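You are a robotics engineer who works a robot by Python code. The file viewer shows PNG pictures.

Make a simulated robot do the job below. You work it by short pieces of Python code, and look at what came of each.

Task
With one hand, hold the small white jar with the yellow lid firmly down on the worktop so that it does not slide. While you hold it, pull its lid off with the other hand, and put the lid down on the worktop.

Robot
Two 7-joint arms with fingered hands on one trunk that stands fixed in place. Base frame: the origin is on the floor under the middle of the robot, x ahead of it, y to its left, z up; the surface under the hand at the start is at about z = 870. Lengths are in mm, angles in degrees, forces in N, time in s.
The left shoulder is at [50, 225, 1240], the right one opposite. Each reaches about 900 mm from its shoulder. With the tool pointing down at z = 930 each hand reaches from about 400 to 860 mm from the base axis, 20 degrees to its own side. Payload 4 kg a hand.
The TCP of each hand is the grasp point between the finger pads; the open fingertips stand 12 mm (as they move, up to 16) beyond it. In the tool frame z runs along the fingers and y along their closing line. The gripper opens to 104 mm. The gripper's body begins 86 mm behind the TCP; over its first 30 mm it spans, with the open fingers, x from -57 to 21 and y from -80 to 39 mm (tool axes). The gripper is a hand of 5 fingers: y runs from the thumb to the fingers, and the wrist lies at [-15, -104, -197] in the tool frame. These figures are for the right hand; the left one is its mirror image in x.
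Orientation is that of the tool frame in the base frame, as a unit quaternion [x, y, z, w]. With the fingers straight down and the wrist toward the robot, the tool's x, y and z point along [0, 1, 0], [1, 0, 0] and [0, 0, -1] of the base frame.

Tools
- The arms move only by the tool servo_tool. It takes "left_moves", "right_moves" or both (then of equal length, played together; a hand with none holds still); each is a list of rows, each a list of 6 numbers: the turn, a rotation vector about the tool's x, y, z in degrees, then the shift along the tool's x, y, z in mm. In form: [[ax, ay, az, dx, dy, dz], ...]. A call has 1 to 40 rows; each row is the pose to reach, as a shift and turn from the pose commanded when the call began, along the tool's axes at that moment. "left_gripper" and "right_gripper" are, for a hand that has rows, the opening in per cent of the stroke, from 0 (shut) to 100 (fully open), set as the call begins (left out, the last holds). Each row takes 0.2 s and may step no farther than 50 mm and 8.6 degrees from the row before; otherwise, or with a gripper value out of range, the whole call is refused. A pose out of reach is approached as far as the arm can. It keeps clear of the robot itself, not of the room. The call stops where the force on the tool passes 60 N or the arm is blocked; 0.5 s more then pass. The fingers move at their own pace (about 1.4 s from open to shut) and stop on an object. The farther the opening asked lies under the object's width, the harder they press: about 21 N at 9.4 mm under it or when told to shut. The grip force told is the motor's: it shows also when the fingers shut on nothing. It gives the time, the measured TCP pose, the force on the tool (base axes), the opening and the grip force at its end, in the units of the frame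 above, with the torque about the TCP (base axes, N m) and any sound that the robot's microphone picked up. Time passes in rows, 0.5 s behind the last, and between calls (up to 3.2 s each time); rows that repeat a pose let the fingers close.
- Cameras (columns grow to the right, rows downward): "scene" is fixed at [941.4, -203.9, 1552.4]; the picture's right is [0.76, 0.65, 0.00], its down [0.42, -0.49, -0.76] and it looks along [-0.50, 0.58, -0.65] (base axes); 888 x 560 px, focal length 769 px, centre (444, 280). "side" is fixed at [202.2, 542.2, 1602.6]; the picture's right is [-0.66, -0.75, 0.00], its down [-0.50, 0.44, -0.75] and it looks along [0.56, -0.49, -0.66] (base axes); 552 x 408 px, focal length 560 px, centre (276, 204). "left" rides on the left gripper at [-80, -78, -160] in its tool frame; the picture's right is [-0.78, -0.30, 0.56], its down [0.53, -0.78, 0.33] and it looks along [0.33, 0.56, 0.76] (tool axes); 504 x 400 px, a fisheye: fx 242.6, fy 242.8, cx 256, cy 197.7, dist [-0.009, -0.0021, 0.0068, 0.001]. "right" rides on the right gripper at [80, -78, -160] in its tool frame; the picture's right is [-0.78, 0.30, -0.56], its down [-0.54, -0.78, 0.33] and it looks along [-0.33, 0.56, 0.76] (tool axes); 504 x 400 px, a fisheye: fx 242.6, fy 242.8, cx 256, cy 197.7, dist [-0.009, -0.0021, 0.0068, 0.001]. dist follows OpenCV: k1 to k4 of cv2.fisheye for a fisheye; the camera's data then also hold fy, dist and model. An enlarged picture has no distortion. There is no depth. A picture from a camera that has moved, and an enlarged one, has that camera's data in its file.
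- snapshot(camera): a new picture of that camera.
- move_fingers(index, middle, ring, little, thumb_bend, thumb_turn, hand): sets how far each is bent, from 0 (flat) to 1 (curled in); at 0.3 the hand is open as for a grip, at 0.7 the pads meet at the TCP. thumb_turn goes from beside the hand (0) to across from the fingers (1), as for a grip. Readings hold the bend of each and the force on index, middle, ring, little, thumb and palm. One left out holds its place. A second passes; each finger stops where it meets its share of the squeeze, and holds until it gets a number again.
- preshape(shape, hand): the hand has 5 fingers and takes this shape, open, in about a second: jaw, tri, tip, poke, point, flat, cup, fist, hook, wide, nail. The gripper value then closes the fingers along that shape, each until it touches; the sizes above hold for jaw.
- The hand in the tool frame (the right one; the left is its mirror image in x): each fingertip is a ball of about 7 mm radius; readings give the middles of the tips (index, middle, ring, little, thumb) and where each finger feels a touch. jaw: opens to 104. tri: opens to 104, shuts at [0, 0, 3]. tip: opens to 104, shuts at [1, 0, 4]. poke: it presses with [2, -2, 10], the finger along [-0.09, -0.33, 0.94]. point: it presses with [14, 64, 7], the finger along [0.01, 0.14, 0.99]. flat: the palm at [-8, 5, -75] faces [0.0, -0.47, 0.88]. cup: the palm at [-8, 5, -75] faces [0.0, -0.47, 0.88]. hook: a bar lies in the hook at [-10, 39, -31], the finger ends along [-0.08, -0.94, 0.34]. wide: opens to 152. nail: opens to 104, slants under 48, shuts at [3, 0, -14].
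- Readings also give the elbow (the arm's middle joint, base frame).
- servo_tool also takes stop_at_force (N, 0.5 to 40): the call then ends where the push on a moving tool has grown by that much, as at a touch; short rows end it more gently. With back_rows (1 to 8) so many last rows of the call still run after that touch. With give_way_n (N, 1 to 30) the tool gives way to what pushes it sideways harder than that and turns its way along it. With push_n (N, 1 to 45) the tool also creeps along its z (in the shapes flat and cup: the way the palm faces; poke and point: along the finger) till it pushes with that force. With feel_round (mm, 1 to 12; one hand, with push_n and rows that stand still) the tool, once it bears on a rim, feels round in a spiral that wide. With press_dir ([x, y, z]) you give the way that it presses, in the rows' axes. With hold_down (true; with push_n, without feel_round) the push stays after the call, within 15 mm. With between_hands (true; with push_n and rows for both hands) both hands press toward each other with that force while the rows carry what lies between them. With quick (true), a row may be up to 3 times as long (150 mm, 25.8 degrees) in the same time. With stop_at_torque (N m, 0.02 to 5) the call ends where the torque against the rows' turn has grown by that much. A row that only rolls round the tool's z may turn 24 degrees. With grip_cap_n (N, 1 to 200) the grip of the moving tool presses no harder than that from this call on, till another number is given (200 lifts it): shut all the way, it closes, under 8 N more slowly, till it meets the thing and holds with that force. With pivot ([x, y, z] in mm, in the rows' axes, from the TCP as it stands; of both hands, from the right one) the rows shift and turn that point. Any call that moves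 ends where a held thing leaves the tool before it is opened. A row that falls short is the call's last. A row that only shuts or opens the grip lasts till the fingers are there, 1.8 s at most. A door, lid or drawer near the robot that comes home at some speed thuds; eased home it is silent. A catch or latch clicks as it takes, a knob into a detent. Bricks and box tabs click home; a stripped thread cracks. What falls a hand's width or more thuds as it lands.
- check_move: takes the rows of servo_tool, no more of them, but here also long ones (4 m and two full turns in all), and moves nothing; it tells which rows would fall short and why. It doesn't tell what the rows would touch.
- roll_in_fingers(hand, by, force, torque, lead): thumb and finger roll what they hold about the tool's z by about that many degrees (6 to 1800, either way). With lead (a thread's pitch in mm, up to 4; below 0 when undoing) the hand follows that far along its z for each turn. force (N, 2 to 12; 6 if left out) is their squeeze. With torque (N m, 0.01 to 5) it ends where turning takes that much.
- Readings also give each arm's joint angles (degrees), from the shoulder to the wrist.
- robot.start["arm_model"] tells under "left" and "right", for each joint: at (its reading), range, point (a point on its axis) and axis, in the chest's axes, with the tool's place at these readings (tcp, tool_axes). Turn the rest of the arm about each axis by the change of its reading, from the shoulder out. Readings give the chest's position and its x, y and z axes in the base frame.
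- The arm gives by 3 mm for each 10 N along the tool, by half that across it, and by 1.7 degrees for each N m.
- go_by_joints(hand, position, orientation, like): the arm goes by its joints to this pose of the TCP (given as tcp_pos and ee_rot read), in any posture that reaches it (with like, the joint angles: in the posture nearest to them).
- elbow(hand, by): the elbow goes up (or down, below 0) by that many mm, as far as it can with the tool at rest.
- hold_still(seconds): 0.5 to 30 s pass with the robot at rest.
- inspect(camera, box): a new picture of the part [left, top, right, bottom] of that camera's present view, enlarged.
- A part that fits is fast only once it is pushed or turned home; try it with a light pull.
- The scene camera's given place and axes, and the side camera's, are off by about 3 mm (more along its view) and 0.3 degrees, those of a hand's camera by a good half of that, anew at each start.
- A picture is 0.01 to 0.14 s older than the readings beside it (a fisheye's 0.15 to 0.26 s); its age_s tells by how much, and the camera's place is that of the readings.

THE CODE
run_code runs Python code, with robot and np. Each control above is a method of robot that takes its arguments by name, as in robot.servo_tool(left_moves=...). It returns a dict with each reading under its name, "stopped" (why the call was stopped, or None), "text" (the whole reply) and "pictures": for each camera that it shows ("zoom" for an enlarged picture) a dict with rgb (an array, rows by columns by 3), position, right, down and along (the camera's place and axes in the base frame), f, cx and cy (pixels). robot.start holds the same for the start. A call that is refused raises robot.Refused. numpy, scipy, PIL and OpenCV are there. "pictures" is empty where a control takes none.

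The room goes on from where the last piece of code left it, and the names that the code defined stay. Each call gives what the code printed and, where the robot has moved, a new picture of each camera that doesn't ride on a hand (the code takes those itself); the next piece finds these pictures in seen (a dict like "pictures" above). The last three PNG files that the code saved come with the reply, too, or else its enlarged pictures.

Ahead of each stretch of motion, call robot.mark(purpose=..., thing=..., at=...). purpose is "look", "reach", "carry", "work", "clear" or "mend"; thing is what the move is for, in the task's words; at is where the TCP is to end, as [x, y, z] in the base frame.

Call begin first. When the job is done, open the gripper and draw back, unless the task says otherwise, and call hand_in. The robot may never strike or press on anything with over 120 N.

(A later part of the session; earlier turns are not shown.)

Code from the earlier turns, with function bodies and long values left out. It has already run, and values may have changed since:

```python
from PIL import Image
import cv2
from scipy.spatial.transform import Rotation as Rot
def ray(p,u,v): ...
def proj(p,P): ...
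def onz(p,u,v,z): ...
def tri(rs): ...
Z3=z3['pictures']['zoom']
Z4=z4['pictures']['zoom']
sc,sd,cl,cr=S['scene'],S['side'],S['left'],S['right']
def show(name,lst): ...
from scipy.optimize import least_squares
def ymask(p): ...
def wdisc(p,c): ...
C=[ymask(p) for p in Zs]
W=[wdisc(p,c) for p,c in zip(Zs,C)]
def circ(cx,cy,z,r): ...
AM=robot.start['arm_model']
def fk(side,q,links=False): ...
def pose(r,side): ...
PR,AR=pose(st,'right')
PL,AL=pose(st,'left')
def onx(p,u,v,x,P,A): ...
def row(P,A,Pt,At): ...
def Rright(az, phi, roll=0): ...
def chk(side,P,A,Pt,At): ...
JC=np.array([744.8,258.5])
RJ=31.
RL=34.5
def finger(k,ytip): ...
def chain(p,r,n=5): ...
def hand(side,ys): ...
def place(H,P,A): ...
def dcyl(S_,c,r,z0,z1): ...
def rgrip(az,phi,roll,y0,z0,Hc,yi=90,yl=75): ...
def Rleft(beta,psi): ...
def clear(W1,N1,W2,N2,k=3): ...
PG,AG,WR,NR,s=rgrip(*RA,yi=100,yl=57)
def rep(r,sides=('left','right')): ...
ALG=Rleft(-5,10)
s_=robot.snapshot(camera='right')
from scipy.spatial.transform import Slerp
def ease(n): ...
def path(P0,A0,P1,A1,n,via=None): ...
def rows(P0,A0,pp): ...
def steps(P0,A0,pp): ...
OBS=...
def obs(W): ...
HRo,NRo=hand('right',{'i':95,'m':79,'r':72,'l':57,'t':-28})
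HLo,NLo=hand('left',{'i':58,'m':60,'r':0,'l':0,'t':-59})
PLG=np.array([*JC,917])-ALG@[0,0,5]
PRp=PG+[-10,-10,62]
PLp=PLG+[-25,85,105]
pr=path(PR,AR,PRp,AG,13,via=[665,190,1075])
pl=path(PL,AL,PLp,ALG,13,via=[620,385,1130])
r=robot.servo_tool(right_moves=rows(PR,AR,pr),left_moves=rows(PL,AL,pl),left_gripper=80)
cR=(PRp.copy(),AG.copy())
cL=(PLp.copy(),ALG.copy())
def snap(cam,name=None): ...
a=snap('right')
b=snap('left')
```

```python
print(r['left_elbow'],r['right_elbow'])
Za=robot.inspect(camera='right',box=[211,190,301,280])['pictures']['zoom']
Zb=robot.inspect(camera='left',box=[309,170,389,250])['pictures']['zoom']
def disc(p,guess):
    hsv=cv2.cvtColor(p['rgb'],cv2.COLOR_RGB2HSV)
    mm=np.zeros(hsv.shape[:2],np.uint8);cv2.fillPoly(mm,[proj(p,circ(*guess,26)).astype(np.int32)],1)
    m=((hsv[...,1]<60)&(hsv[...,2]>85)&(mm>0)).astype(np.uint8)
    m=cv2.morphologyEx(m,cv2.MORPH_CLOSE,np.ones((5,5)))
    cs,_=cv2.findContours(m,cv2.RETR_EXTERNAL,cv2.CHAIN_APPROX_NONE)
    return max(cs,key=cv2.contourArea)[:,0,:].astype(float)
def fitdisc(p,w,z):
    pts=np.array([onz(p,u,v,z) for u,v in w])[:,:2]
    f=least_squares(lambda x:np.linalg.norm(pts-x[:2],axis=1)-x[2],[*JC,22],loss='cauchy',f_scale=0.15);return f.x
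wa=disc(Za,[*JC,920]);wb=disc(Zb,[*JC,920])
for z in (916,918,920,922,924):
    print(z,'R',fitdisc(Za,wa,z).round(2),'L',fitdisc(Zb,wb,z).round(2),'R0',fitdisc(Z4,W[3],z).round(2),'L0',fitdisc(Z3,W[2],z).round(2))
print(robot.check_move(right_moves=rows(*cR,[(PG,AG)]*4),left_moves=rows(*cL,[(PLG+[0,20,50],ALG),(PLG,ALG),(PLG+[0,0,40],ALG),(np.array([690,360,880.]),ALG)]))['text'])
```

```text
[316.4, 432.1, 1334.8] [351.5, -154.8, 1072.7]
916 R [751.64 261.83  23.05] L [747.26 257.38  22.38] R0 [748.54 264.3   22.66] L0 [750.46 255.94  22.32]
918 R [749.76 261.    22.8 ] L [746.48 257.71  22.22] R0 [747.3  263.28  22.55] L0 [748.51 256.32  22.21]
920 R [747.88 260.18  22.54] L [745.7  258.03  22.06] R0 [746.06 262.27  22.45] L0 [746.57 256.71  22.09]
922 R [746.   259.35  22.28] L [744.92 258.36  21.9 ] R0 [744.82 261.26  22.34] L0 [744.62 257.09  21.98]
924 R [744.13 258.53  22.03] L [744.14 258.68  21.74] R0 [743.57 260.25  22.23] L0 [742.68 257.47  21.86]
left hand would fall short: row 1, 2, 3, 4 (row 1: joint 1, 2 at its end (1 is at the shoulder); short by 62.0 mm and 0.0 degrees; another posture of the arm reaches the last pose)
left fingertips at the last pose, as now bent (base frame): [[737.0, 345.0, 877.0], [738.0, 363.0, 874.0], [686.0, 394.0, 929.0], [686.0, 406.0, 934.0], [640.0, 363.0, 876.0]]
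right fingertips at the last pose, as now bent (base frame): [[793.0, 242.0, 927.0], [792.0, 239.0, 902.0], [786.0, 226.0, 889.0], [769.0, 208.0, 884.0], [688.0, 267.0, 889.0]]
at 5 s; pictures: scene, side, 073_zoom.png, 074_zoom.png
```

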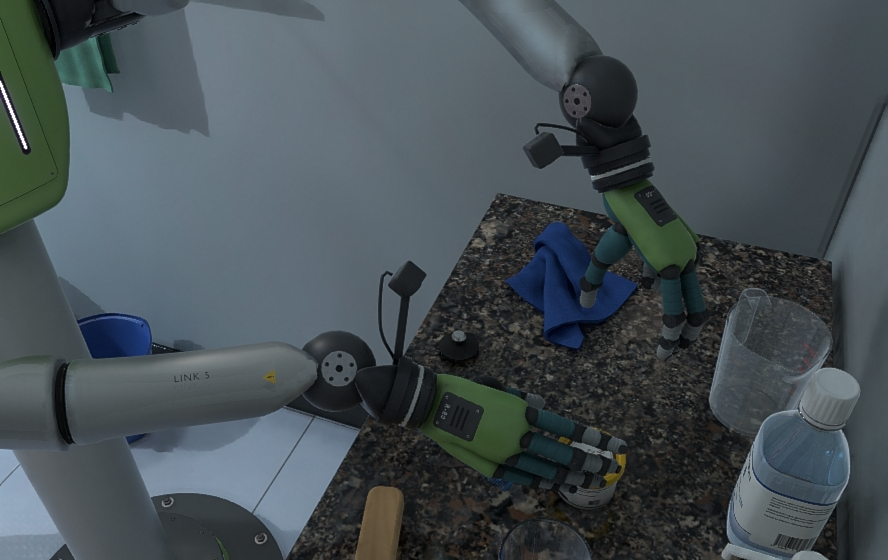

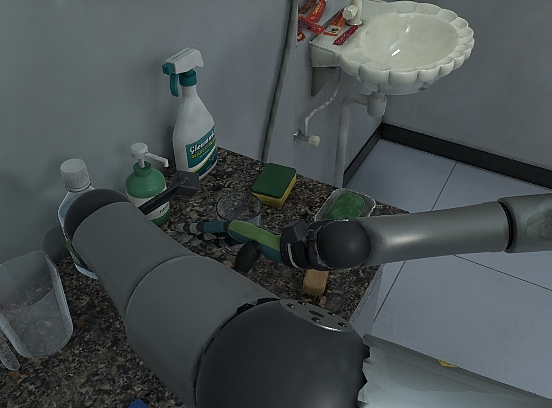

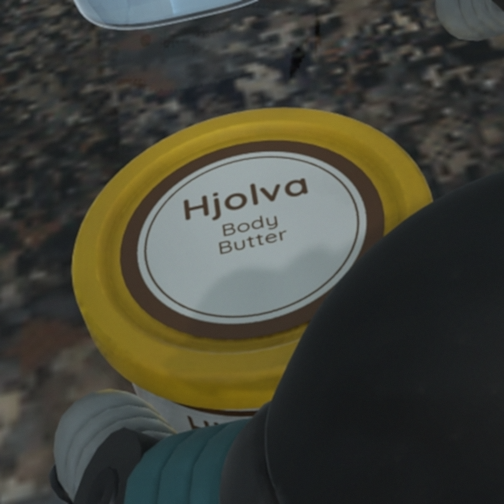

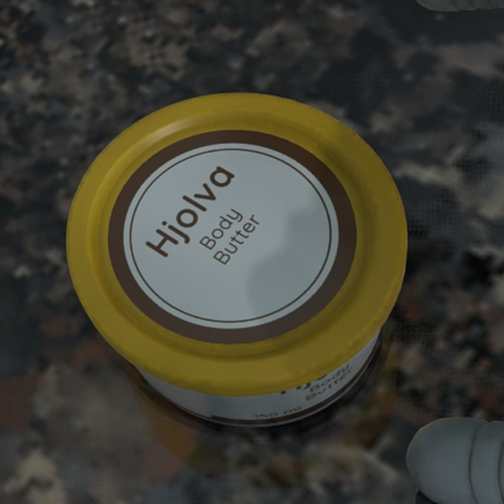

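```python
def lines(t): return ' | '.join(l[:170] for l in t.split('\n') if 'fingertips' not in l and 'pictures' not in l)
PLh=PLG+[-22,75,95]
for T in ([520,420,1100],[470,440,1100],[430,430,1100],[430,430,1050],[400,430,1150],[400,400,1080],[400,450,1050],[460,480,1060]):
    T=np.array(T,float);AT=Rleft(15,5)
    pp=path(*cL,T,AT,10)+path(T,AT,PLh,ALG,11)+[(PLG+[0,20,40],ALG),(PLG,ALG)]
    print(T,lines(robot.check_move(left_moves=rows(*cL,pp))['text']))
for uv in ((160,366),(355,425)): print('wall foot',onz(sc,*uv,0).round())
```

```text
[ 520.  420. 1100.] left hand would fall short: row 22, 23 (row 22: joint 1, 2 at its end (1 is at the shoulder); short by 65.0 mm and 0.0 degrees; another posture of the arm reaches the las
[ 470.  440. 1100.] left hand would fall short: row 22, 23 (row 22: joint 1, 2 at its end (1 is at the shoulder); short by 65.0 mm and 0.0 degrees; another posture of the arm reaches the las
[ 430.  430. 1100.] left hand would fall short: row 22, 23 (row 22: joint 1, 2 at its end (1 is at the shoulder); short by 65.0 mm and 0.0 degrees; another posture of the arm reaches the las
[ 430.  430. 1050.] left hand would fall short: row 22, 23 (row 22: joint 1, 2 at its end (1 is at the shoulder); short by 65.0 mm and 0.0 degrees; another posture of the arm reaches the las
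[ 400.  430. 1150.] left hand would fall short: row 22, 23 (row 22: joint 1, 2 at its end (1 is at the shoulder); short by 65.0 mm and 0.0 degrees; another posture of the arm reaches the las
[ 400.  400. 1080.] left hand would fall short: row 22, 23 (row 22: joint 1, 2 at its end (1 is at the shoulder); short by 65.0 mm and 0.0 degrees; another posture of the arm reaches the las
[ 400.  450. 1050.] left hand would fall short: row 22, 23 (row 22: joint 1, 2 at its end (1 is at the shoulder); short by 65.0 mm and 0.0 degrees; another posture of the arm reaches the las
[ 460.  480. 1060.] left hand would fall short: row 22, 23 (row 22: joint 1, 2 at its end (1 is at the shoulder); short by 65.0 mm and 0.0 degrees; another posture of the arm reaches the las
wall foot [-610.  403.    0.]
wall foot [-52. 608.   0.]
at 5 s; pictures: scene, side
```

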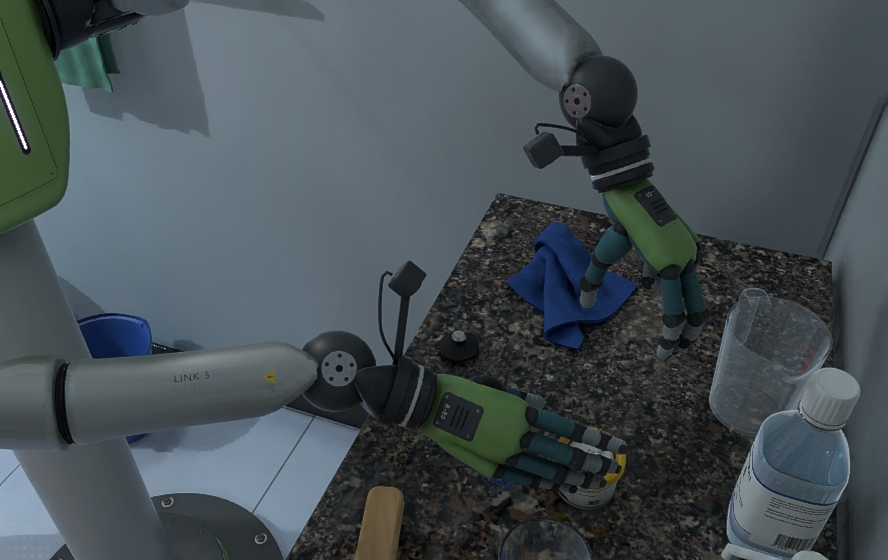

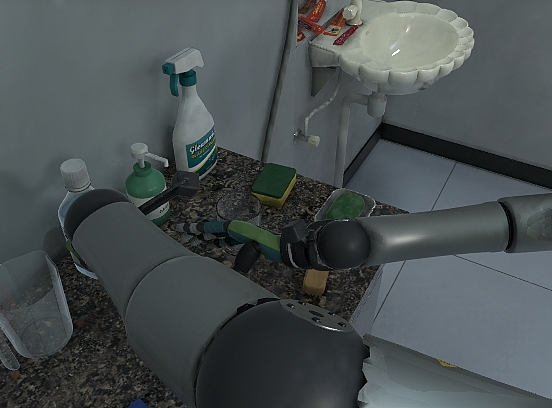

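```python
def err(side,q,P,A):
    p,a=fk(side,q);return np.r_[P-p,200*Rot.from_matrix(A@a.T).as_rotvec()]
def jac(side,q):
    p,a=fk(side,q);Jm=np.zeros((6,7))
    for i in range(7):
        d=np.zeros(7);d[i]=0.01;Jm[:,i]=-err(side,q+d,p,a)/0.01
    return Jm
def ik(side,q,P,A,it=12):
    q=np.array(q,float);rg=np.array(AM[side]['range'])
    for _ in range(it):
        e=err(side,q,P,A)
        if np.linalg.norm(e)<0.05:break
        Jm=jac(side,q);dq=Jm.T@np.linalg.solve(Jm@Jm.T+0.02*np.eye(6),e)
        for i in range(7):
            if not rg[i,0]-1<=q[i]+dq[i]<=rg[i,1]: Jm[:,i]=0
        dq=Jm.T@np.linalg.solve(Jm@Jm.T+0.02*np.eye(6),e)
        q=q+dq*min(1,5/np.abs(dq).max())
    return q
def elb(side,q): return fk(side,q,True)[2][3]
q=np.array(AM['left']['at'])
for p,a in pl:
    q=ik('left',q,p,a);print(p.round(),q.round(),elb('left',q).round())
qn=np.array(r['left_joint angles'])
for T,AT in ((PL,AL),(np.array([440,400,1080.]),Rleft(10,5)),(np.array([480,420,1060.]),ALG)):
    q=qn.copy();print('back to',T)
    for p,a in path(*cL,T,AT,10)[3:]:
        q=ik('left',q,p,a);print(p.round(),q.round(),elb('left',q).round())
```

```text
[ 431.  427. 1149.] [ -4.  86.  27. 125.  71. -87.  50.] [  67.  575. 1225.]
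[ 454.  422. 1146.] [ -6.  94.  23. 122.  74. -78.  51.] [  72.  574. 1270.]
[ 482.  415. 1141.] [-12. 102.  22. 118.  78. -67.  52.] [  86.  565. 1317.]
[ 513.  408. 1135.] [-20. 109.  24. 113.  82. -58.  52.] [ 110.  552. 1350.]
[ 546.  399. 1126.] [-28. 115.  27. 107.  86. -51.  49.] [ 140.  538. 1370.]
[ 578.  391. 1115.] [-36. 120.  30. 101.  90. -46.  46.] [ 170.  524. 1378.]
[ 609.  382. 1103.] [-43. 124.  33.  94.  95. -41.  41.] [ 200.  510. 1378.]
[ 637.  373. 1089.] [-49. 127.  36.  88. 100. -38.  35.] [ 227.  498. 1371.]
[ 662.  365. 1074.] [-56. 130.  40.  82. 105. -36.  28.] [ 251.  486. 1359.]
[ 683.  358. 1059.] [-61. 132.  44.  76. 110. -35.  22.] [ 271.  476. 1344.]
[ 700.  352. 1046.] [-66. 134.  47.  71. 114. -35.  16.] [ 287.  468. 1329.]
[ 712.  347. 1035.] [-66. 138.  41.  67. 126. -32.   7.] [ 302.  450. 1334.]
[ 720.  344. 1027.] [-67. 141.  37.  64. 136. -30.  -0.] [ 313.  436. 1336.]
back to [ 415.6  430.4 1150.7]
[ 608.  376. 1073.] [-36. 142.   6.  95. 126. -17.  25.] [ 230.  438. 1453.]
[ 568.  387. 1089.] [-27. 146.  -4. 104. 125. -13.  30.] [ 201.  422. 1487.]
[ 528.  399. 1105.] [-19. 146.  -9. 111. 113. -15.  43.] [ 162.  423. 1506.]
[ 490.  409. 1120.] [-11. 146. -13. 117. 105. -17.  51.] [ 123.  424. 1519.]
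[ 457.  419. 1134.] [ -4. 147. -18. 122. 102. -19.  54.] [  87.  422. 1527.]
[ 432.  426. 1144.] [  3. 147. -21. 125. 101. -22.  55.] [  56.  422. 1530.]
[ 416.  430. 1151.] [  7. 147. -22. 127. 100. -24.  55.] [  36.  423. 1529.]
back to [ 440.  400. 1080.]
[ 617.  365. 1046.] [-42. 139.  10.  93. 127. -16.  20.] [ 243.  450. 1427.]
[ 580.  372. 1053.] [-34. 142.   1. 101. 125. -11.  25.] [ 221.  441. 1457.]
[ 543.  379. 1060.] [-27. 145.  -7. 109. 125.  -6.  28.] [ 200.  426. 1485.]
[ 509.  386. 1067.] [-22. 147. -13. 115. 105.  -4.  49.] [ 175.  421. 1503.]
[ 479.  392. 1073.] [-16. 145. -16. 121.  83.  -6.  69.] [ 144.  431. 1508.]
[ 455.  397. 1077.] [-10. 143. -19. 124.  78. -10.  72.] [ 115.  443. 1507.]
[ 440.  400. 1080.] [ -6. 142. -21. 127.  76. -11.  73.] [  98.  447. 1507.]
back to [ 480.  420. 1060.]
[ 631.  372. 1039.] [-49. 131.  22.  86. 129. -23.   6.] [ 242.  482. 1381.]
[ 600.  382. 1043.] [-42. 128.  17.  93. 126. -22.   8.] [ 214.  495. 1391.]
[ 568.  392. 1048.] [-35. 126.  10.  98. 123. -22.   9.] [ 184.  508. 1398.]
[ 539.  401. 1052.] [-27. 123.   4. 103. 121. -22.  10.] [ 155.  518. 1402.]
[ 513.  410. 1055.] [-19. 121.  -3. 107. 119. -22.  10.] [ 127.  526. 1403.]
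[ 493.  416. 1058.] [-12. 120.  -9. 110. 118. -23.   9.] [ 105.  531. 1403.]
[ 480.  420. 1060.] [ -8. 119. -13. 111. 118. -24.   8.] [  91.  533. 1402.]
at 5 s; pictures: none, as the robot has not moved
```

```python
WN=np.array([-(608-403),(-52+610)]);WN=WN/np.linalg.norm(WN)
def wall(p): return -(np.array(p)[...,:2]-[-52,608])@WN
rgL=np.array(AM['left']['range'])
def linpath(q0,q1,n=16):
    P0=fk('left',q0)[0];P1=fk('left',q1)[0];dev=0;low=1e9;wl=1e9;ob=1e9;hh=1e9
    WRn=place(HRo,*cR)
    for s in np.linspace(0,1,n):
        P,A,pts=fk('left',q0+(q1-q0)*s,True)
        u=P1-P0;t=np.clip((P-P0)@u/(u@u),0,1);dev=max(dev,np.linalg.norm(P-P0-t*u));low=min(low,P[2])
        Wl=place(HLo,P,A);wl=min(wl,wall(pts[3]),(wall(Wl[:,:3])-Wl[:,3]).min()+50);ob=min(ob,min(obs(Wl).values()))
    return dev,low,wl,ob
rng=np.random.default_rng(0);res=[]
for T in [(x,y,z) for x in (440,500,560,620) for y in (380,440) for z in (1050,1120)]:
    for k in range(6):
        q0=np.array([rng.uniform(20,90),rng.uniform(40,80),rng.uniform(-90,0),100,rng.uniform(40,130),rng.uniform(-90,-30),rng.uniform(0,50)])
        q=ik('left',q0,np.array(T,float),ALG,60)
        if np.linalg.norm(err('left',q,np.array(T,float),ALG))>0.5 or q[1]>82 or q[0]<15: continue
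        res.append((T,q,linpath(qn,q)))
res.sort(key=lambda x:x[2][0])
for T,q,m in res[:25]: print(T,q.round(),np.round(m),elb('left',q).round())
```

```text
(500, 440, 1120) [ 29.  79.  -9. 104.  86. -74.  15.] [ 122. 1024.   73.   30.] [ 102.  568. 1187.]
(500, 440, 1120) [ 31.  81. -12. 104.  87. -72.  15.] [ 124. 1024.   72.   30.] [  98.  570. 1197.]
(500, 380, 1120) [ 34.  70. -10. 112.  77. -82.  25.] [ 164. 1024.   73.   30.] [ 136.  552. 1148.]
(500, 380, 1050) [ 20.  70.  -7. 113.  73. -72.  24.] [ 166. 1024.   73.   26.] [ 110.  554. 1134.]
(500, 380, 1120) [ 32.  62.  -2. 112.  72. -91.  22.] [ 167. 1024.   73.   29.] [ 156.  533. 1110.]
(500, 380, 1120) [ 52.  81. -35. 111.  84. -70.  27.] [ 187. 1024.   70.   31.] [ 114.  568. 1210.]
(500, 380, 1050) [ 34.  81. -29. 113.  79. -60.  27.] [ 188. 1024.   72.   26.] [ 100.  569. 1198.]
(560, 440, 1120) [ 49.  67. -23.  93.  78. -80.  12.] [ 195. 1024.   72.   30.] [ 170.  545. 1160.]
(560, 440, 1050) [ 32.  57.  -6.  94.  67. -82.   7.] [ 197. 1024.   73.   23.] [ 168.  518. 1089.]
(560, 440, 1120) [ 52.  70. -29.  93.  80. -77.  12.] [ 199. 1024.   72.   31.] [ 164.  550. 1174.]
(560, 440, 1050) [ 42.  71. -29.  94.  80. -67.  12.] [ 204. 1024.   73.   24.] [ 144.  553. 1161.]
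(560, 440, 1120) [ 60.  73. -40.  93.  84. -73.  13.] [ 210. 1024.   70.   32.] [ 156.  556. 1197.]
(560, 440, 1120) [ 61.  73. -41.  93.  85. -73.  13.] [ 211. 1024.   70.   33.] [ 155.  557. 1198.]
(560, 440, 1120) [ 63.  74. -45.  93.  86. -71.  13.] [ 214. 1024.   70.   33.] [ 154.  558. 1203.]
(560, 440, 1050) [ 53.  76. -45.  94.  84. -61.  12.] [ 223. 1024.   71.   27.] [ 140.  560. 1191.]
(560, 440, 1050) [ 55.  76. -48.  94.  85. -61.  12.] [ 226. 1024.   70.   27.] [ 139.  561. 1195.]
(560, 380, 1050) [ 35.  58. -15. 101.  66. -79.  18.] [ 232. 1016.   74.   22.] [ 174.  520. 1098.]
(560, 380, 1120) [ 51.  64. -26. 100.  74. -82.  21.] [ 232. 1024.   73.   28.] [ 188.  535. 1152.]
(560, 380, 1120) [ 55.  67. -33. 100.  76. -78.  22.] [ 236. 1024.   72.   29.] [ 181.  543. 1169.]
(560, 380, 1120) [ 57.  68. -36. 100.  77. -77.  22.] [ 238. 1024.   72.   30.] [ 178.  545. 1176.]
(560, 380, 1120) [ 61.  70. -41. 100.  79. -74.  23.] [ 244. 1024.   71.   31.] [ 174.  549. 1188.]
(560, 440, 1120) [ 82.  77. -68.  93.  91. -66.  13.] [ 244. 1024.   65.   39.] [ 145.  562. 1234.]
(560, 380, 1050) [ 49.  70. -39. 101.  75. -66.  23.] [ 248. 1024.   72.   24.] [ 158.  550. 1167.]
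(560, 440, 1050) [ 69.  78. -65.  94.  88. -57.  13.] [ 251. 1024.   67.   32.] [ 137.  564. 1216.]
(560, 380, 1050) [ 52.  71. -44. 101.  77. -64.  23.] [ 253. 1024.   71.   25.] [ 157.  553. 1176.]
at 5 s; pictures: none, as the robot has not moved
```

```python
show('jug handle top',[(sc,754,292),(cl,262,96),(cr,112,23)])
show('jug rim',[(sc,778,338),(cl,278,77),(cr,138,30)])
for T,like in (((480,440,1130),[35,72,-10,107,82,-82,15]),((470,430,1160),[40,72,-10,107,82,-85,15]),((460,420,1130),[35,68,-5,112,80,-85,20])):
    T=np.array(T,float);qT=ik('left',like,T,ALG,60);print('T',T,qT.round(1),np.round(linpath(qn,qT)))
    for s in np.linspace(0,1,9):
        P,A,pts=fk('left',qn+(qT-qn)*s,True);Wl=place(HLo,P,A)
        print('   ',P.round(),min(obs(Wl).items(),key=lambda x:x[1]),'wall elbow',wall(pts[3]).round(),'hand',(wall(Wl[:,:3])-Wl[:,3]).min().round(),clear(Wl,NLo,place(HRo,*cR),NRo,1))
    q=qT.copy()
    for p,a in path(T,ALG,PLh,ALG,10)+path(PLh,ALG,PLG,ALG,5)+path(PLG,ALG,np.array([690,360,880.]),ALG,5): 
        q=ik('left',q,p,a)
        if min(np.linalg.norm(p-x) for x in (PLh,PLG,[690,360,880.]))<1e-3: print('  fw',p.round(),q.round(),elb('left',q).round())
```

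```text
jug handle top [782.4 514.8 990.8] [3.6 1.6 4.3]
jug rim [832.1 470.7 984.4] [4.9 0.8 4.1]
T [ 480.  440. 1130.] [ 16.2  81.    4.9 107.2  87.9 -74.6  16. ] [  99. 1024.   73.   34.]
    [ 721.  345. 1024.] ('jug', 51) wall elbow 291.0 hand 384.0 [('i-i', 103)]
    [ 683.  411. 1074.] ('jug', 41) wall elbow 241.0 hand 321.0 [('cam-cam', 181)]
    [ 637.  463. 1108.] ('jug', 86) wall elbow 193.0 hand 265.0 [('cam-cam', 236)]
    [ 590.  498. 1127.] ('jug', 137) wall elbow 151.0 hand 219.0 [('cam-cam', 279)]
    [ 547.  515. 1134.] ('jug', 177) wall elbow 117.0 hand 187.0 [('i-cam', 299)]
    [ 513.  516. 1131.] ('jug', 205) wall elbow 91.0 hand 170.0 [('i-cam', 298)]
    [ 491.  502. 1127.] ('jug', 219) wall elbow 76.0 hand 170.0 [('i-cam', 283)]
    [ 481.  476. 1125.] ('jug', 225) wall elbow 73.0 hand 184.0 [('i-cam', 255)]
    [ 480.  440. 1130.] ('jug', 230) wall elbow 82.0 hand 211.0 [('i-cam', 217)]
  fw [ 723.  334. 1017.] [ 60.  36. -33.  64.  56. -72.   7.] [ 309.  424. 1112.]
  fw [745. 259. 922.] [ 56.  27. -38.  58.  50. -61.  10.] [ 322.  374. 1076.]
  fw [690. 360. 880.] [ 45.  39. -33.  64.  58. -58.   2.] [ 260.  437. 1056.]
T [ 470.  430. 1160.] [ 22.9  81.2   3.2 108.7  88.9 -79.4  18.5] [ 102. 1024.   73.   36.]
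    [ 721.  345. 1024.] ('jug', 51) wall elbow 291.0 hand 384.0 [('i-i', 103)]
    [ 682.  410. 1080.] ('jug', 47) wall elbow 240.0 hand 321.0 [('cam-cam', 185)]
    [ 635.  461. 1120.] ('jug', 97) wall elbow 192.0 hand 265.0 [('cam-cam', 244)]
    [ 585.  495. 1143.] ('jug', 149) wall elbow 149.0 hand 219.0 [('t-cam', 282)]
    [ 540.  510. 1151.] ('jug', 191) wall elbow 114.0 hand 188.0 [('i-cam', 295)]
    [ 505.  509. 1152.] ('jug', 220) wall elbow 89.0 hand 172.0 [('i-cam', 293)]
    [ 483.  493. 1150.] ('jug', 235) wall elbow 75.0 hand 173.0 [('i-cam', 277)]
    [ 472.  466. 1151.] ('jug', 244) wall elbow 73.0 hand 188.0 [('i-cam', 249)]
    [ 470.  430. 1160.] ('jug', 254) wall elbow 83.0 hand 217.0 [('i-cam', 214)]
  fw [ 723.  334. 1017.] [ 60.  36. -34.  64.  56. -72.   7.] [ 309.  424. 1112.]
  fw [745. 259. 922.] [ 56.  27. -38.  58.  50. -61.  10.] [ 322.  374. 1076.]
  fw [690. 360. 880.] [ 45.  39. -33.  64.  58. -58.   2.] [ 260.  437. 1056.]
T [ 460.  420. 1130.] [ 12.9  73.   14.6 113.1  82.3 -83.7  19.1] [  98. 1024.   73.   36.]
    [ 721.  345. 1024.] ('jug', 51) wall elbow 291.0 hand 384.0 [('i-i', 103)]
    [ 677.  408. 1070.] ('jug', 42) wall elbow 236.0 hand 320.0 [('i-t', 180)]
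    [ 626.  456. 1101.] ('jug', 88) wall elbow 185.0 hand 264.0 [('i-t', 229)]
    [ 575.  485. 1117.] ('jug', 139) wall elbow 141.0 hand 221.0 [('i-t', 267)]
    [ 530.  498. 1123.] ('jug', 181) wall elbow 107.0 hand 192.0 [('i-cam', 278)]
    [ 495.  495. 1122.] ('jug', 210) wall elbow 83.0 hand 179.0 [('i-cam', 275)]
    [ 473.  480. 1119.] ('jug', 228) wall elbow 73.0 hand 181.0 [('i-cam', 260)]
    [ 462.  454. 1120.] ('jug', 239) wall elbow 76.0 hand 196.0 [('i-cam', 234)]
    [ 460.  420. 1130.] ('jug', 250) wall elbow 93.0 hand 222.0 [('i-cam', 201)]
  fw [ 723.  334. 1017.] [ 60.  36. -31.  64.  55. -73.   6.] [ 310.  420. 1107.]
  fw [745. 259. 922.] [ 55.  26. -36.  58.  48. -62.   9.] [ 321.  370. 1072.]
  fw [690. 360. 880.] [ 45.  38. -30.  64.  57. -59.   1.] [ 261.  433. 1052.]
at 5 s; pictures: none, as the robot has not moved
```

```python
T=np.array([480,440,1130.]);qT=ik('left',[32,68,2,107,80,-86,15],T,ALG,60);print(qT.round(1),np.round(linpath(qn,qT)))
assert qT[1]<80 and qT[0]>15
robot.mark(purpose='mend',thing='left arm posture for the yellow lid',at=[480,440,1130])
try:
    r=robot.go_by_joints(hand='left',position=[float(v) for v in T],orientation=[float(v) for v in Rot.from_matrix(ALG).as_quat()],like=[float(v) for v in qT])
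    rep(r);cL=(T.copy(),ALG.copy())
    print(lines(robot.check_move(left_moves=rows(*cL,path(T,ALG,PLh,ALG,10)))['text']))
except robot.Refused as e: print('refused',e)
```

```text
[ 21.3  70.2   8.6 107.2  80.2 -86.1  14.8] [ 108. 1024.   73.   32.]
t 8.9 stopped None
left {'tcp_pos': [480.0, 439.2, 1129.3], 'ee_rot': [0.734, 0.674, -0.065, 0.059], 'wrist_force': [-0.4, 0.7, 0.2], 'ft_torque': [0.0, 0.0, 0.01], 'finger_gap': 82.3, 'gripper_force': 0.0, 'shape': 'tri', 'bend': [0.38, 0.38, 0.95, 0.96, 0.39, 0.98], 'finger forces': [0.0, 0.1, 0.0, 0.0, 0.0, 0.0], 'fingertips': [[-9.7, 48.3, 4.4], [8.8, 48.0, 3.1], [25.3, -7.2, -54.4], [35.6, -8.1, -61.6], [0.2, -49.6, 3.6]], 'joint angles': [21.0, 70.5, 8.7, 107.3, 80.5, -85.7, 15.0]}
right {'tcp_pos': [705.4, 247.5, 955.5], 'ee_rot': [0.644, 0.622, 0.394, -0.208], 'wrist_force': [0.5, 0.0, 0.3], 'ft_torque': [0.01, 0.0, 0.02], 'finger_gap': 118.7, 'gripper_force': 0.1, 'shape': 'fingers', 'bend': [0.0, 0.18, 0.21, 0.3, 0.36, 1.0], 'finger forces': [0.0, 0.0, 0.1, 0.0, 0.1, 0.0], 'fingertips': [[11.9, 97.9, -26.6], [-9.8, 79.1, -1.0], [-29.0, 72.3, -4.1], [-43.1, 57.0, -18.7], [4.2, -32.8, 3.2]], 'joint angles': [60.2, -8.6, -72.3, 48.7, 5.0, -25.5, 107.9]}
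every row is in reach
at 9 s; pictures: scene, side
```

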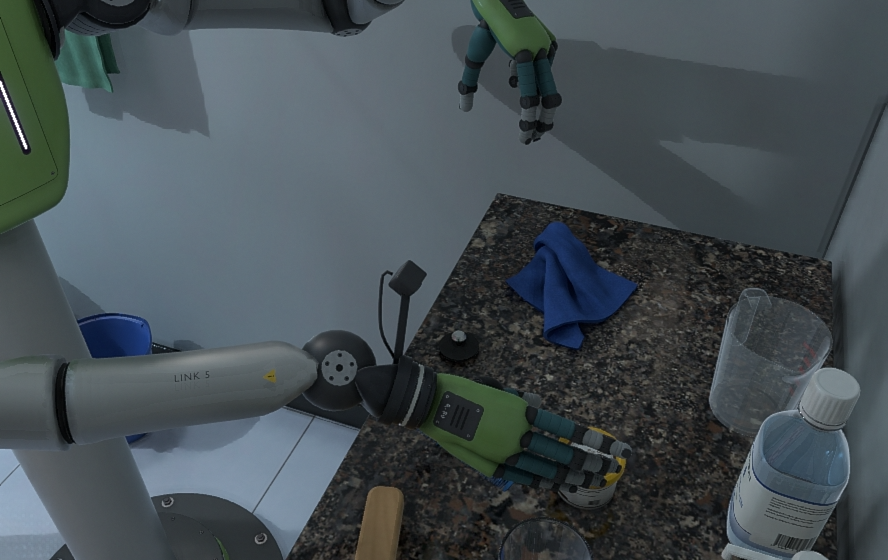

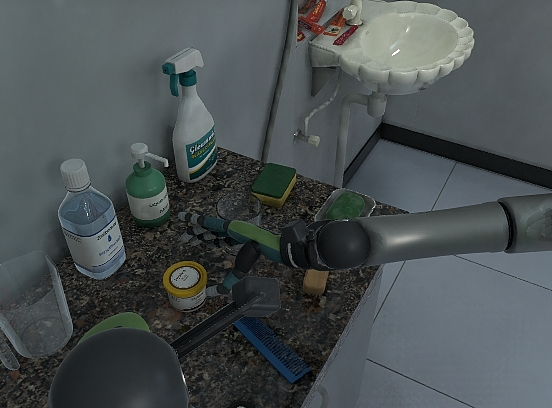

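```python
JC=np.array([745.4,259.0]);ZT=871.5;ZL0=913.;ZL1=922.5
PG,AG,WR,NR,s=rgrip(72,37,16,28,6,895,yi=98,yl=57);print(s,PG)
PLG=np.array([*JC,917.5])-ALG@[0,0,4]
PLh=PLG+[-14,48,72]
HRo,NRo=hand('right',{'i':98,'m':79,'r':72,'l':57,'t':-32})
HLo,NLo=hand('left',{'i':48,'m':48,'r':0,'l':0,'t':-49.6})
pr=path(*cR,PG,AG,11,via=PG+[-2,-2,35]);pl=path(*cL,PLh,ALG,11,via=[670,360,1085])
ok=True
for (p,a),(p2,a2) in zip(pr,pl):
    W1=place(HRo,p,a);W2=place(HLo,p2,a2)
    d=dcyl(W1,JC,RL,ZL0,ZL1).min();d2=dcyl(W1,JC,RJ,ZT,ZL0).min();ok&=min(d,d2)>4
    print(p.round(),d.round(1),d2.round(1),obs(W1)['glass'],p2.round(),min(obs(W2).items(),key=lambda x:x[1]),clear(W2,NLo,W1,NRo,1))
t=lines(robot.check_move(right_moves=rows(*cR,pr),left_moves=rows(*cL,pl))['text']);print(t,steps(*cL,pl))
if ok and 'short' not in t:
    robot.mark(purpose='reach',thing='small white jar',at=[float(v) for v in PG.round()])
    r=robot.servo_tool(right_moves=rows(*cR,pr),left_moves=rows(*cL,pl))
    rep(r);cR=(PG.copy(),AG.copy());cL=(PLh.copy(),ALG.copy())
    for sd_,c in (('right',cR),('left',cL)):
        P,A=pose(r,sd_);print(sd_,(P-c[0]).round(1),np.degrees(Rot.from_matrix(A@c[1].T).as_rotvec()).round(2))
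    a=snap('right');b=snap('left')
```

```text
wr 673.0 az 33.1 {'m': (64, np.int64(15), -24, 897), 'r': (56, np.int64(15), -41, 883), 't': (-11, np.int64(15), 172, 886)} lid 3.3m tab 4.4r glass 34l [716.88595467 258.34262148 892.44714429]
[707. 249. 952.] 27.3 36.1 29 [ 498.  433. 1126.] ('jug', 220) [('i-cam', 208)]
[708. 250. 948.] 24.0 32.8 29 [ 524.  421. 1119.] ('jug', 195) [('i-cam', 193)]
[710. 251. 943.] 19.8 28.8 30 [ 555.  407. 1109.] ('jug', 166) [('i-cam', 179)]
[711. 253. 936.] 15.7 24.5 31 [ 589.  391. 1096.] ('jug', 137) [('i-cam', 168)]
[713. 254. 929.] 12.5 19.9 31 [ 622.  375. 1081.] ('jug', 110) [('t-cam', 157)]
[714. 255. 922.] 11.7 16.5 32 [ 653.  359. 1065.] ('jug', 90) [('t-cam', 141)]
[715. 256. 914.] 11.2 15.3 32 [ 678.  344. 1048.] ('jug', 78) [('i-i', 127)]
[716. 257. 907.] 10.8 15.4 33 [ 699.  331. 1031.] ('jug', 75) [('i-i', 108)]
[716. 258. 901.] 11.0 14.5 33 [ 715.  321. 1015.] ('jug', 68) [('i-i', 92)]
[717. 258. 896.] 11.6 14.7 33 [ 725.  313. 1002.] ('jug', 62) [('i-i', 81)]
[717. 258. 892.] 12.6 14.7 33 [731. 308. 993.] ('jug', 59) [('i-i', 73)]
every row is in reach (np.float64(39.69496486404539), np.float64(8.927766575169736e-15))
t 11.5 stopped None
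left {'tcp_pos': [732.8, 305.7, 992.3], 'ee_rot': [0.734, 0.673, -0.066, 0.058], 'wrist_force': [0.5, 1.4, -1.0], 'ft_torque': [0.02, 0.01, 0.0], 'finger_gap': 82.3, 'gripper_force': 0.0, 'shape': 'tri', 'bend': [0.38, 0.38, 0.95, 0.96, 0.39, 0.98], 'finger forces': [0.1, 0.0, 0.0, 0.1, 0.0, 0.0], 'fingertips': [[-9.7, 48.3, 4.4], [8.8, 48.0, 3.1], [25.3, -7.2, -54.4], [35.6, -8.1, -61.6], [0.2, -49.6, 3.6]], 'joint angles': [57.9, 31.7, -30.7, 62.9, 51.1, -70.7, 7.3], "joints allow a turn about the tool's z of": [50.0, -100.0]}
right {'tcp_pos': [716.5, 257.9, 891.8], 'ee_rot': [0.644, 0.622, 0.394, -0.208], 'wrist_force': [0.3, 0.4, 0.6], 'ft_torque': [0.02, 0.02, -0.01], 'finger_gap': 118.4, 'gripper_force': 0.0, 'shape': 'fingers', 'bend': [0.0, 0.18, 0.21, 0.3, 0.36, 1.0], 'finger forces': [0.0, 0.0, 0.1, 0.0, 0.1, 0.0], 'fingertips': [[11.6, 98.1, -26.1], [-9.8, 79.1, -1.0], [-29.0, 72.3, -4.1], [-43.1, 57.0, -18.7], [4.2, -32.8, 3.2]], 'joint angles': [59.7, -18.6, -76.1, 24.9, -10.5, -11.2, 125.1], "joints allow a turn about the tool's z of": [20.0, 0.0]}
right [-0.4 -0.4 -0.6] [-0.13 -0.1  -0.06]
left [ 1.3 -2.  -1.1] [-0.06  0.22  0.02]
at 11 s; pictures: scene, side, right.png, left.png
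```

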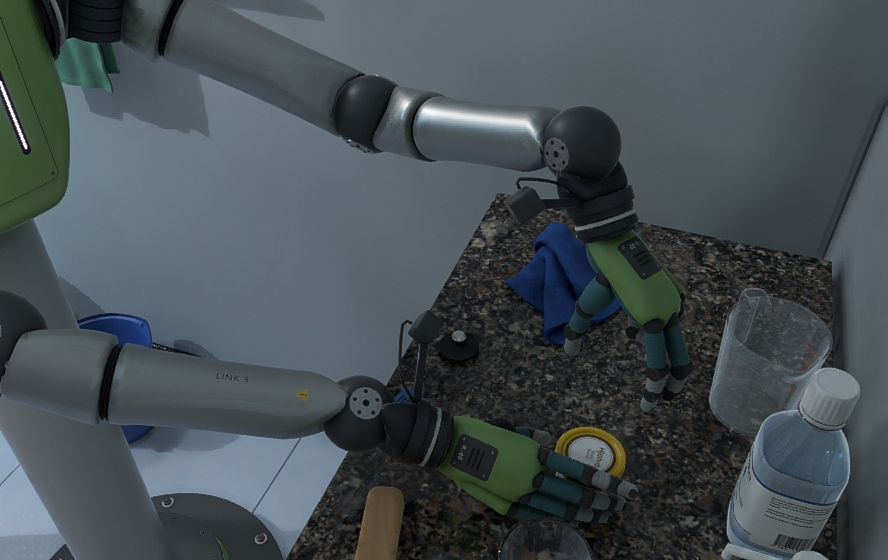

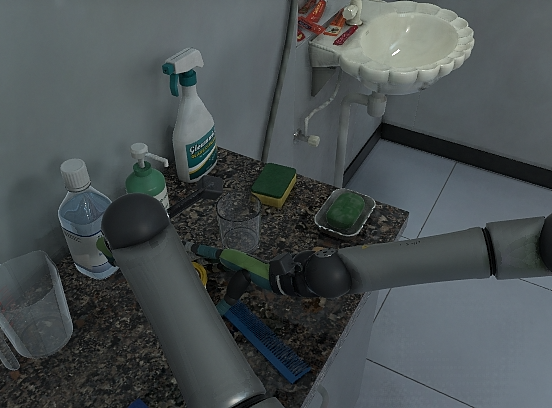

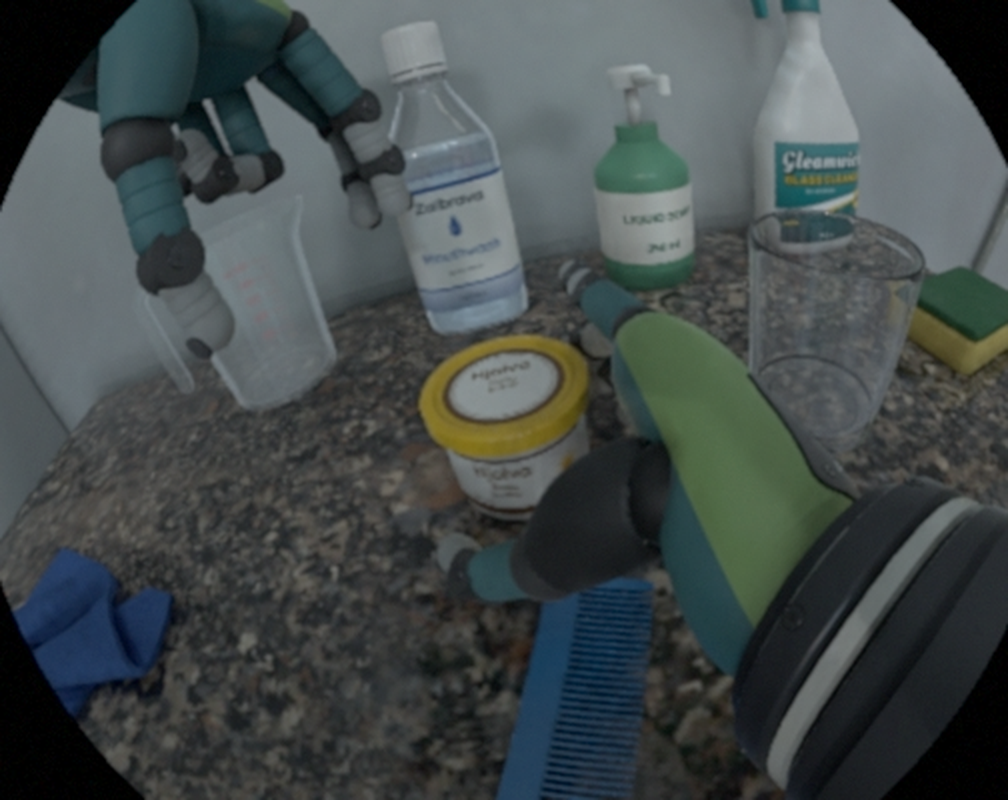

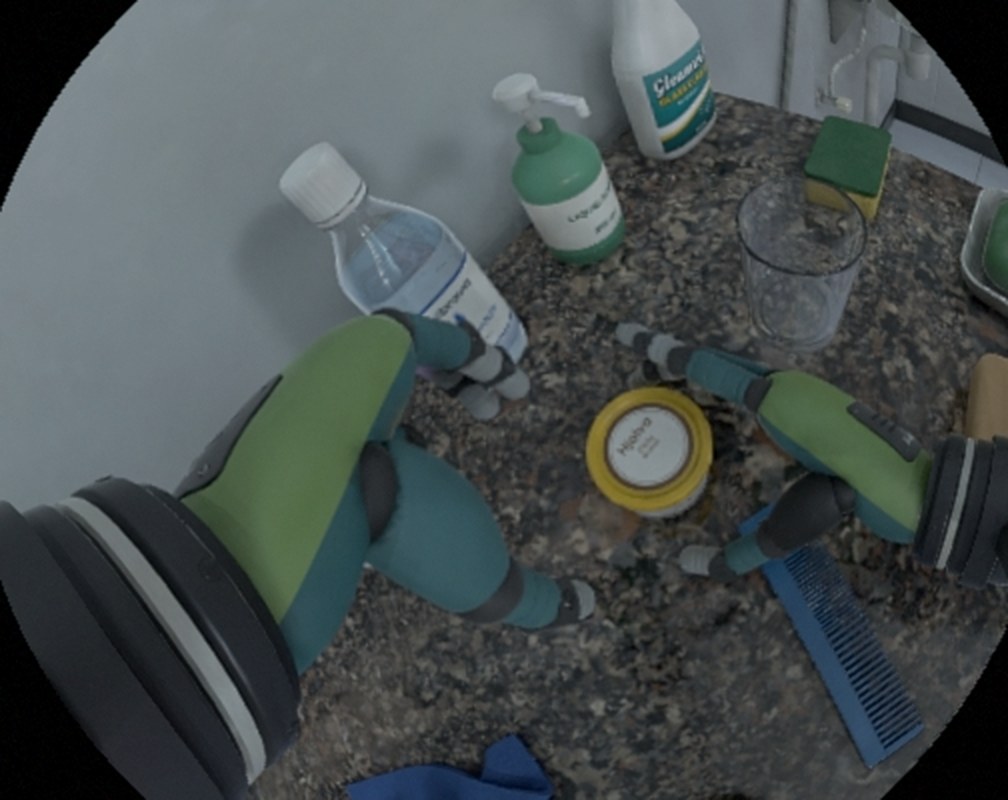

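```python
def lidpos(cam='left',z=920.7,g=None,half=38):
    g=JC if g is None else g
    p=robot.snapshot(camera=cam)['pictures'][cam];u,v=proj(p,[*g,z])[0]
    Zx=robot.inspect(camera=cam,box=[int(u-half),int(v-half),int(u+half),int(v+half)])['pictures']['zoom']
    return fitdisc(Zx,disc(Zx,[*g,z]),z).round(2),Zx
print('before',lidpos('left',half=48)[0],lidpos('right',half=55)[0])
robot.mark(purpose='work',thing='hold the small white jar down',at=[float(v) for v in PG.round()])
r=robot.move_fingers(hand='right',middle=0.37,ring=0.41,thumb_bend=0.78)
print(r['text'])
print('after',lidpos('left',half=60)[0],lidpos('right',half=65)[0])
```

```text
before [744.99 255.44  21.57] [746.79 260.15  22.6 ]
time_s: 12.7
left_tcp_pos: [731.2, 306.2, 993.4]
left_ee_rot: [0.734, 0.674, -0.065, 0.059]
left_wrist_force: [-1.0, 0.3, 0.0]
left_mean force: [-0.18, 0.04, 0.06]
left_ft_torque: [0.02, 0.01, 0.01]
left_finger_gap: 82.3
left_gripper_force: 0.1
left_shape: tri
left_bend: [0.38, 0.38, 0.95, 0.96, 0.39, 0.98]
left_finger forces: [0.0, 0.0, 0.1, 0.1, 0.0, 0.2]
left_fingertips: [[-9.7, 48.3, 4.4], [8.8, 48.0, 3.1], [25.3, -7.2, -54.4], [35.6, -8.1, -61.6], [0.2, -49.6, 3.6]]
left_joint angles: [57.8, 31.8, -30.7, 63.0, 51.1, -70.7, 7.4]
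left_elbow: [319.0, 403.5, 1093.2]
right_tcp_pos: [716.4, 257.9, 891.9]
right_ee_rot: [0.644, 0.622, 0.394, -0.207]
right_wrist_force: [-0.4, -0.4, -0.9]
right_mean force: [-0.16, 0.18, 0.0]
right_ft_torque: [-0.02, -0.01, 0.01]
right_finger_gap: 93.6
right_gripper_force: 13.1
right_shape: fingers
right_bend: [0.0, 0.28, 0.36, 0.3, 0.78, 0.97]
right_finger forces: [0.1, 9.3, 3.7, 0.1, 13.4, 0.0]
right_fingertips: [[11.6, 98.1, -26.1], [-13.1, 61.1, 5.1], [-28.1, 52.3, 0.0], [-43.1, 57.0, -18.7], [8.2, -6.4, 3.5]]
right_touch: [-, [-11.1, 57.0, 3.5], [-26.2, 48.5, 1.7], -, [5.6, -1.6, 2.9]]
right_joint angles: [59.7, -18.5, -76.0, 25.1, -10.6, -11.3, 125.2]
right_elbow: [335.4, -92.0, 1080.1]
chest position: [-0.0, -1.0, 1240.8]
chest axes: [[1.0, 0.0, 0.0], [0.0, 1.0, 0.0], [0.0, 0.0, 1.0]]
after [742.28 259.23  21.9 ] [747.08 262.61  22.44]
at 13 s; pictures: scene, side, 097_zoom.png, 100_zoom.png, 102_zoom.png
```

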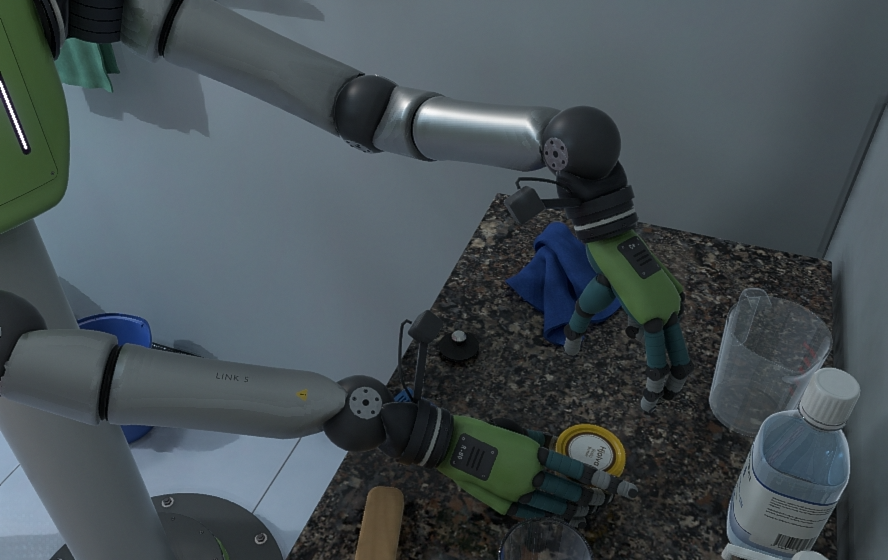

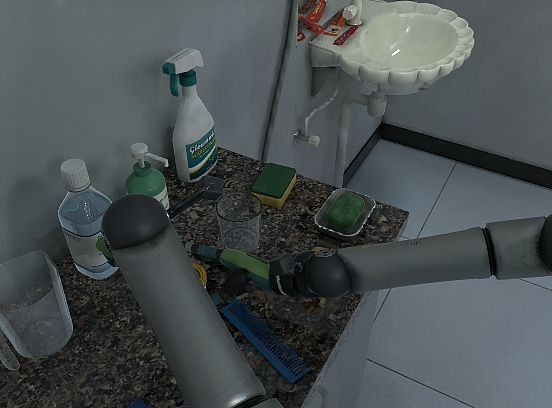

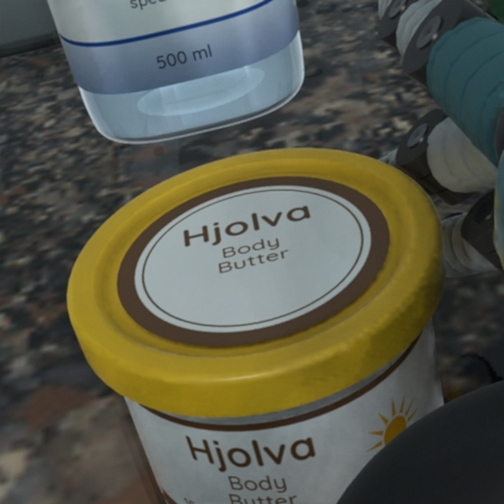

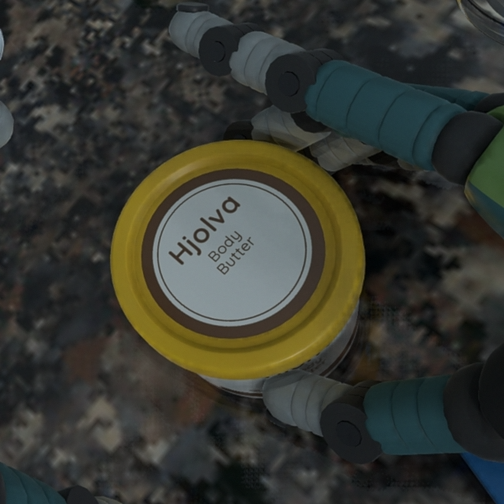

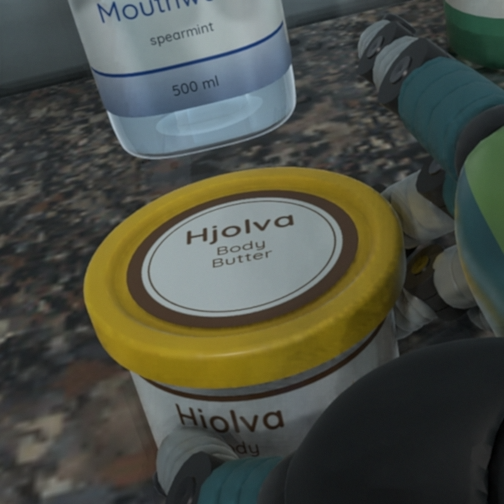

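```python
def tips(r,side):
    P,A=pose(r,side);return (np.array(r[side+'_fingertips'])@A.T+P).round(1)
print(tips(r,'right'))
def fit3(views,g,rad=22.1,fix=False):
    def res(x):
        n=np.array([x[3],x[4],1]) if not fix else np.array([0,0,1.]);n=n/np.linalg.norm(n);o=[]
        for p,w in views:
            D=np.array([ray(p,u,v)[1] for u,v in w[::4]]);O=p['position']
            Q=O+D*((x[:3]-O)@n/(D@n))[:,None];o.append(np.linalg.norm(Q-x[:3],axis=1)-(rad or x[5]))
        return np.concatenate(o)
    f=least_squares(res,[*g,0,0,22.1],loss='cauchy',f_scale=0.15,x_scale=[1,1,1,.02,.02,1]);x=f.x
    return x[:3].round(1),np.degrees(x[3:5]).round(1),round(x[5],2),np.median(np.abs(f.fun)).round(2)
g=[743,260,921.5]
_,Zl=lidpos('left',g=g[:2],half=50);_,Zr=lidpos('right',g=g[:2],half=55)
Zs_=robot.inspect(camera='scene',box=[520,400,668,530])['pictures']['zoom']
vl=(Zl,disc(Zl,g));vr=(Zr,disc(Zr,g))
print('L',fit3([vl],g));print('R',fit3([vr],g));print('LR',fit3([vl,vr],g,None))
print('earlier L',fit3([(Zb,wb)],g),'R',fit3([(Za,wa)],g),'LR',fit3([(Zb,wb),(Za,wa)],g,None))
im=Zs_['rgb'].copy();cv2.polylines(im,[C[0].astype(np.int32)],True,(255,0,0),1);cv2.polylines(im,[W[0].astype(np.int32)],True,(255,0,0),1)
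Image.fromarray(np.clip((im/255.)**0.7*255,0,255).astype(np.uint8)).save('s.png')
```

```text
[[803.5 231.8 938.5]
 [777.7 244.8 892.5]
 [769.2 232.6 882.1]
 [770.3 208.2 883. ]
 [710.4 266.7 894.6]]
L (array([742.4, 259.2, 920.4]), array([ 2. , -0.4]), np.float64(22.1), np.float64(0.05))
R (array([740.7, 260.2, 925.5]), array([ 1.5, -0.4]), np.float64(22.1), np.float64(0.06))
LR (array([740.2, 259.4, 926. ]), array([ 0.7, -0.9]), np.float64(21.48), np.float64(0.11))
earlier L (array([746. , 257.9, 919.2]), array([-0.2,  0.1]), np.float64(22.1), np.float64(0.05)) R (array([745.4, 259.1, 922.7]), array([-0.3, -0.4]), np.float64(22.1), np.float64(0.04)) LR (array([744.2, 258.6, 923.9]), array([-0.7, -0.7]), np.float64(21.78), np.float64(0.07))
at 13 s; pictures: s.png
```

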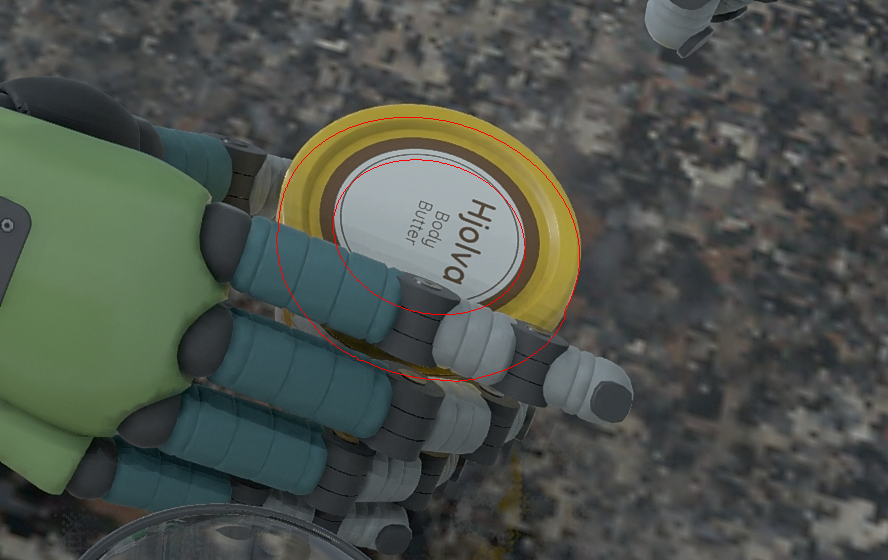

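```python
r=robot.move_fingers(hand='right',middle=0.43,ring=0.48,thumb_bend=0.88)
rep(r,('right',));print(tips(r,'right'))
def lid3(cams=('left','right'),g=[743,260,921.5]):
    o=[]
    for c in cams:
        _,Zx=lidpos(c,g=g[:2],half=55);v=(Zx,disc(Zx,g));print(c,fit3([v],g));o.append(v)
    return o
_=lid3()
```

```text
t 13.6 stopped None
right {'tcp_pos': [716.7, 257.6, 891.8], 'ee_rot': [0.644, 0.622, 0.394, -0.207], 'wrist_force': [0.0, -0.7, 0.4], 'mean force': [0.48, 0.07, 0.19], 'ft_torque': [-0.02, -0.04, -0.03], 'finger_gap': 89.7, 'gripper_force': 18.2, 'shape': 'fingers', 'bend': [0.0, 0.27, 0.35, 0.3, 0.7, 0.96], 'finger forces': [0.0, 9.8, 7.9, 0.0, 17.7, 0.0], 'fingertips': [[11.6, 98.1, -26.1], [-14.2, 64.5, 3.4], [-29.2, 53.3, -0.3], [-43.1, 57.0, -18.7], [11.5, -1.6, 1.7]], 'touch': [None, [-12.1, 59.6, 4.2], [-27.5, 48.8, 1.0], None, [8.6, 1.6, 2.1]], 'joint angles': [59.7, -18.5, -76.0, 25.0, -10.7, -11.3, 125.2]}
[[803.8 231.5 938.4]
 [781.  242.1 893.3]
 [770.5 231.3 881.6]
 [770.6 207.9 882.9]
 [714.6 266.5 899.2]]
left (array([748.8, 257.8, 921.5]), array([ 7.8, -3.8]), np.float64(22.1), np.float64(0.13))
right (array([753.8, 261.2, 920.7]), array([ 8.8, -1.2]), np.float64(22.1), np.float64(0.13))
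at 14 s; pictures: scene, side, 111_zoom.png, 113_zoom.png
```

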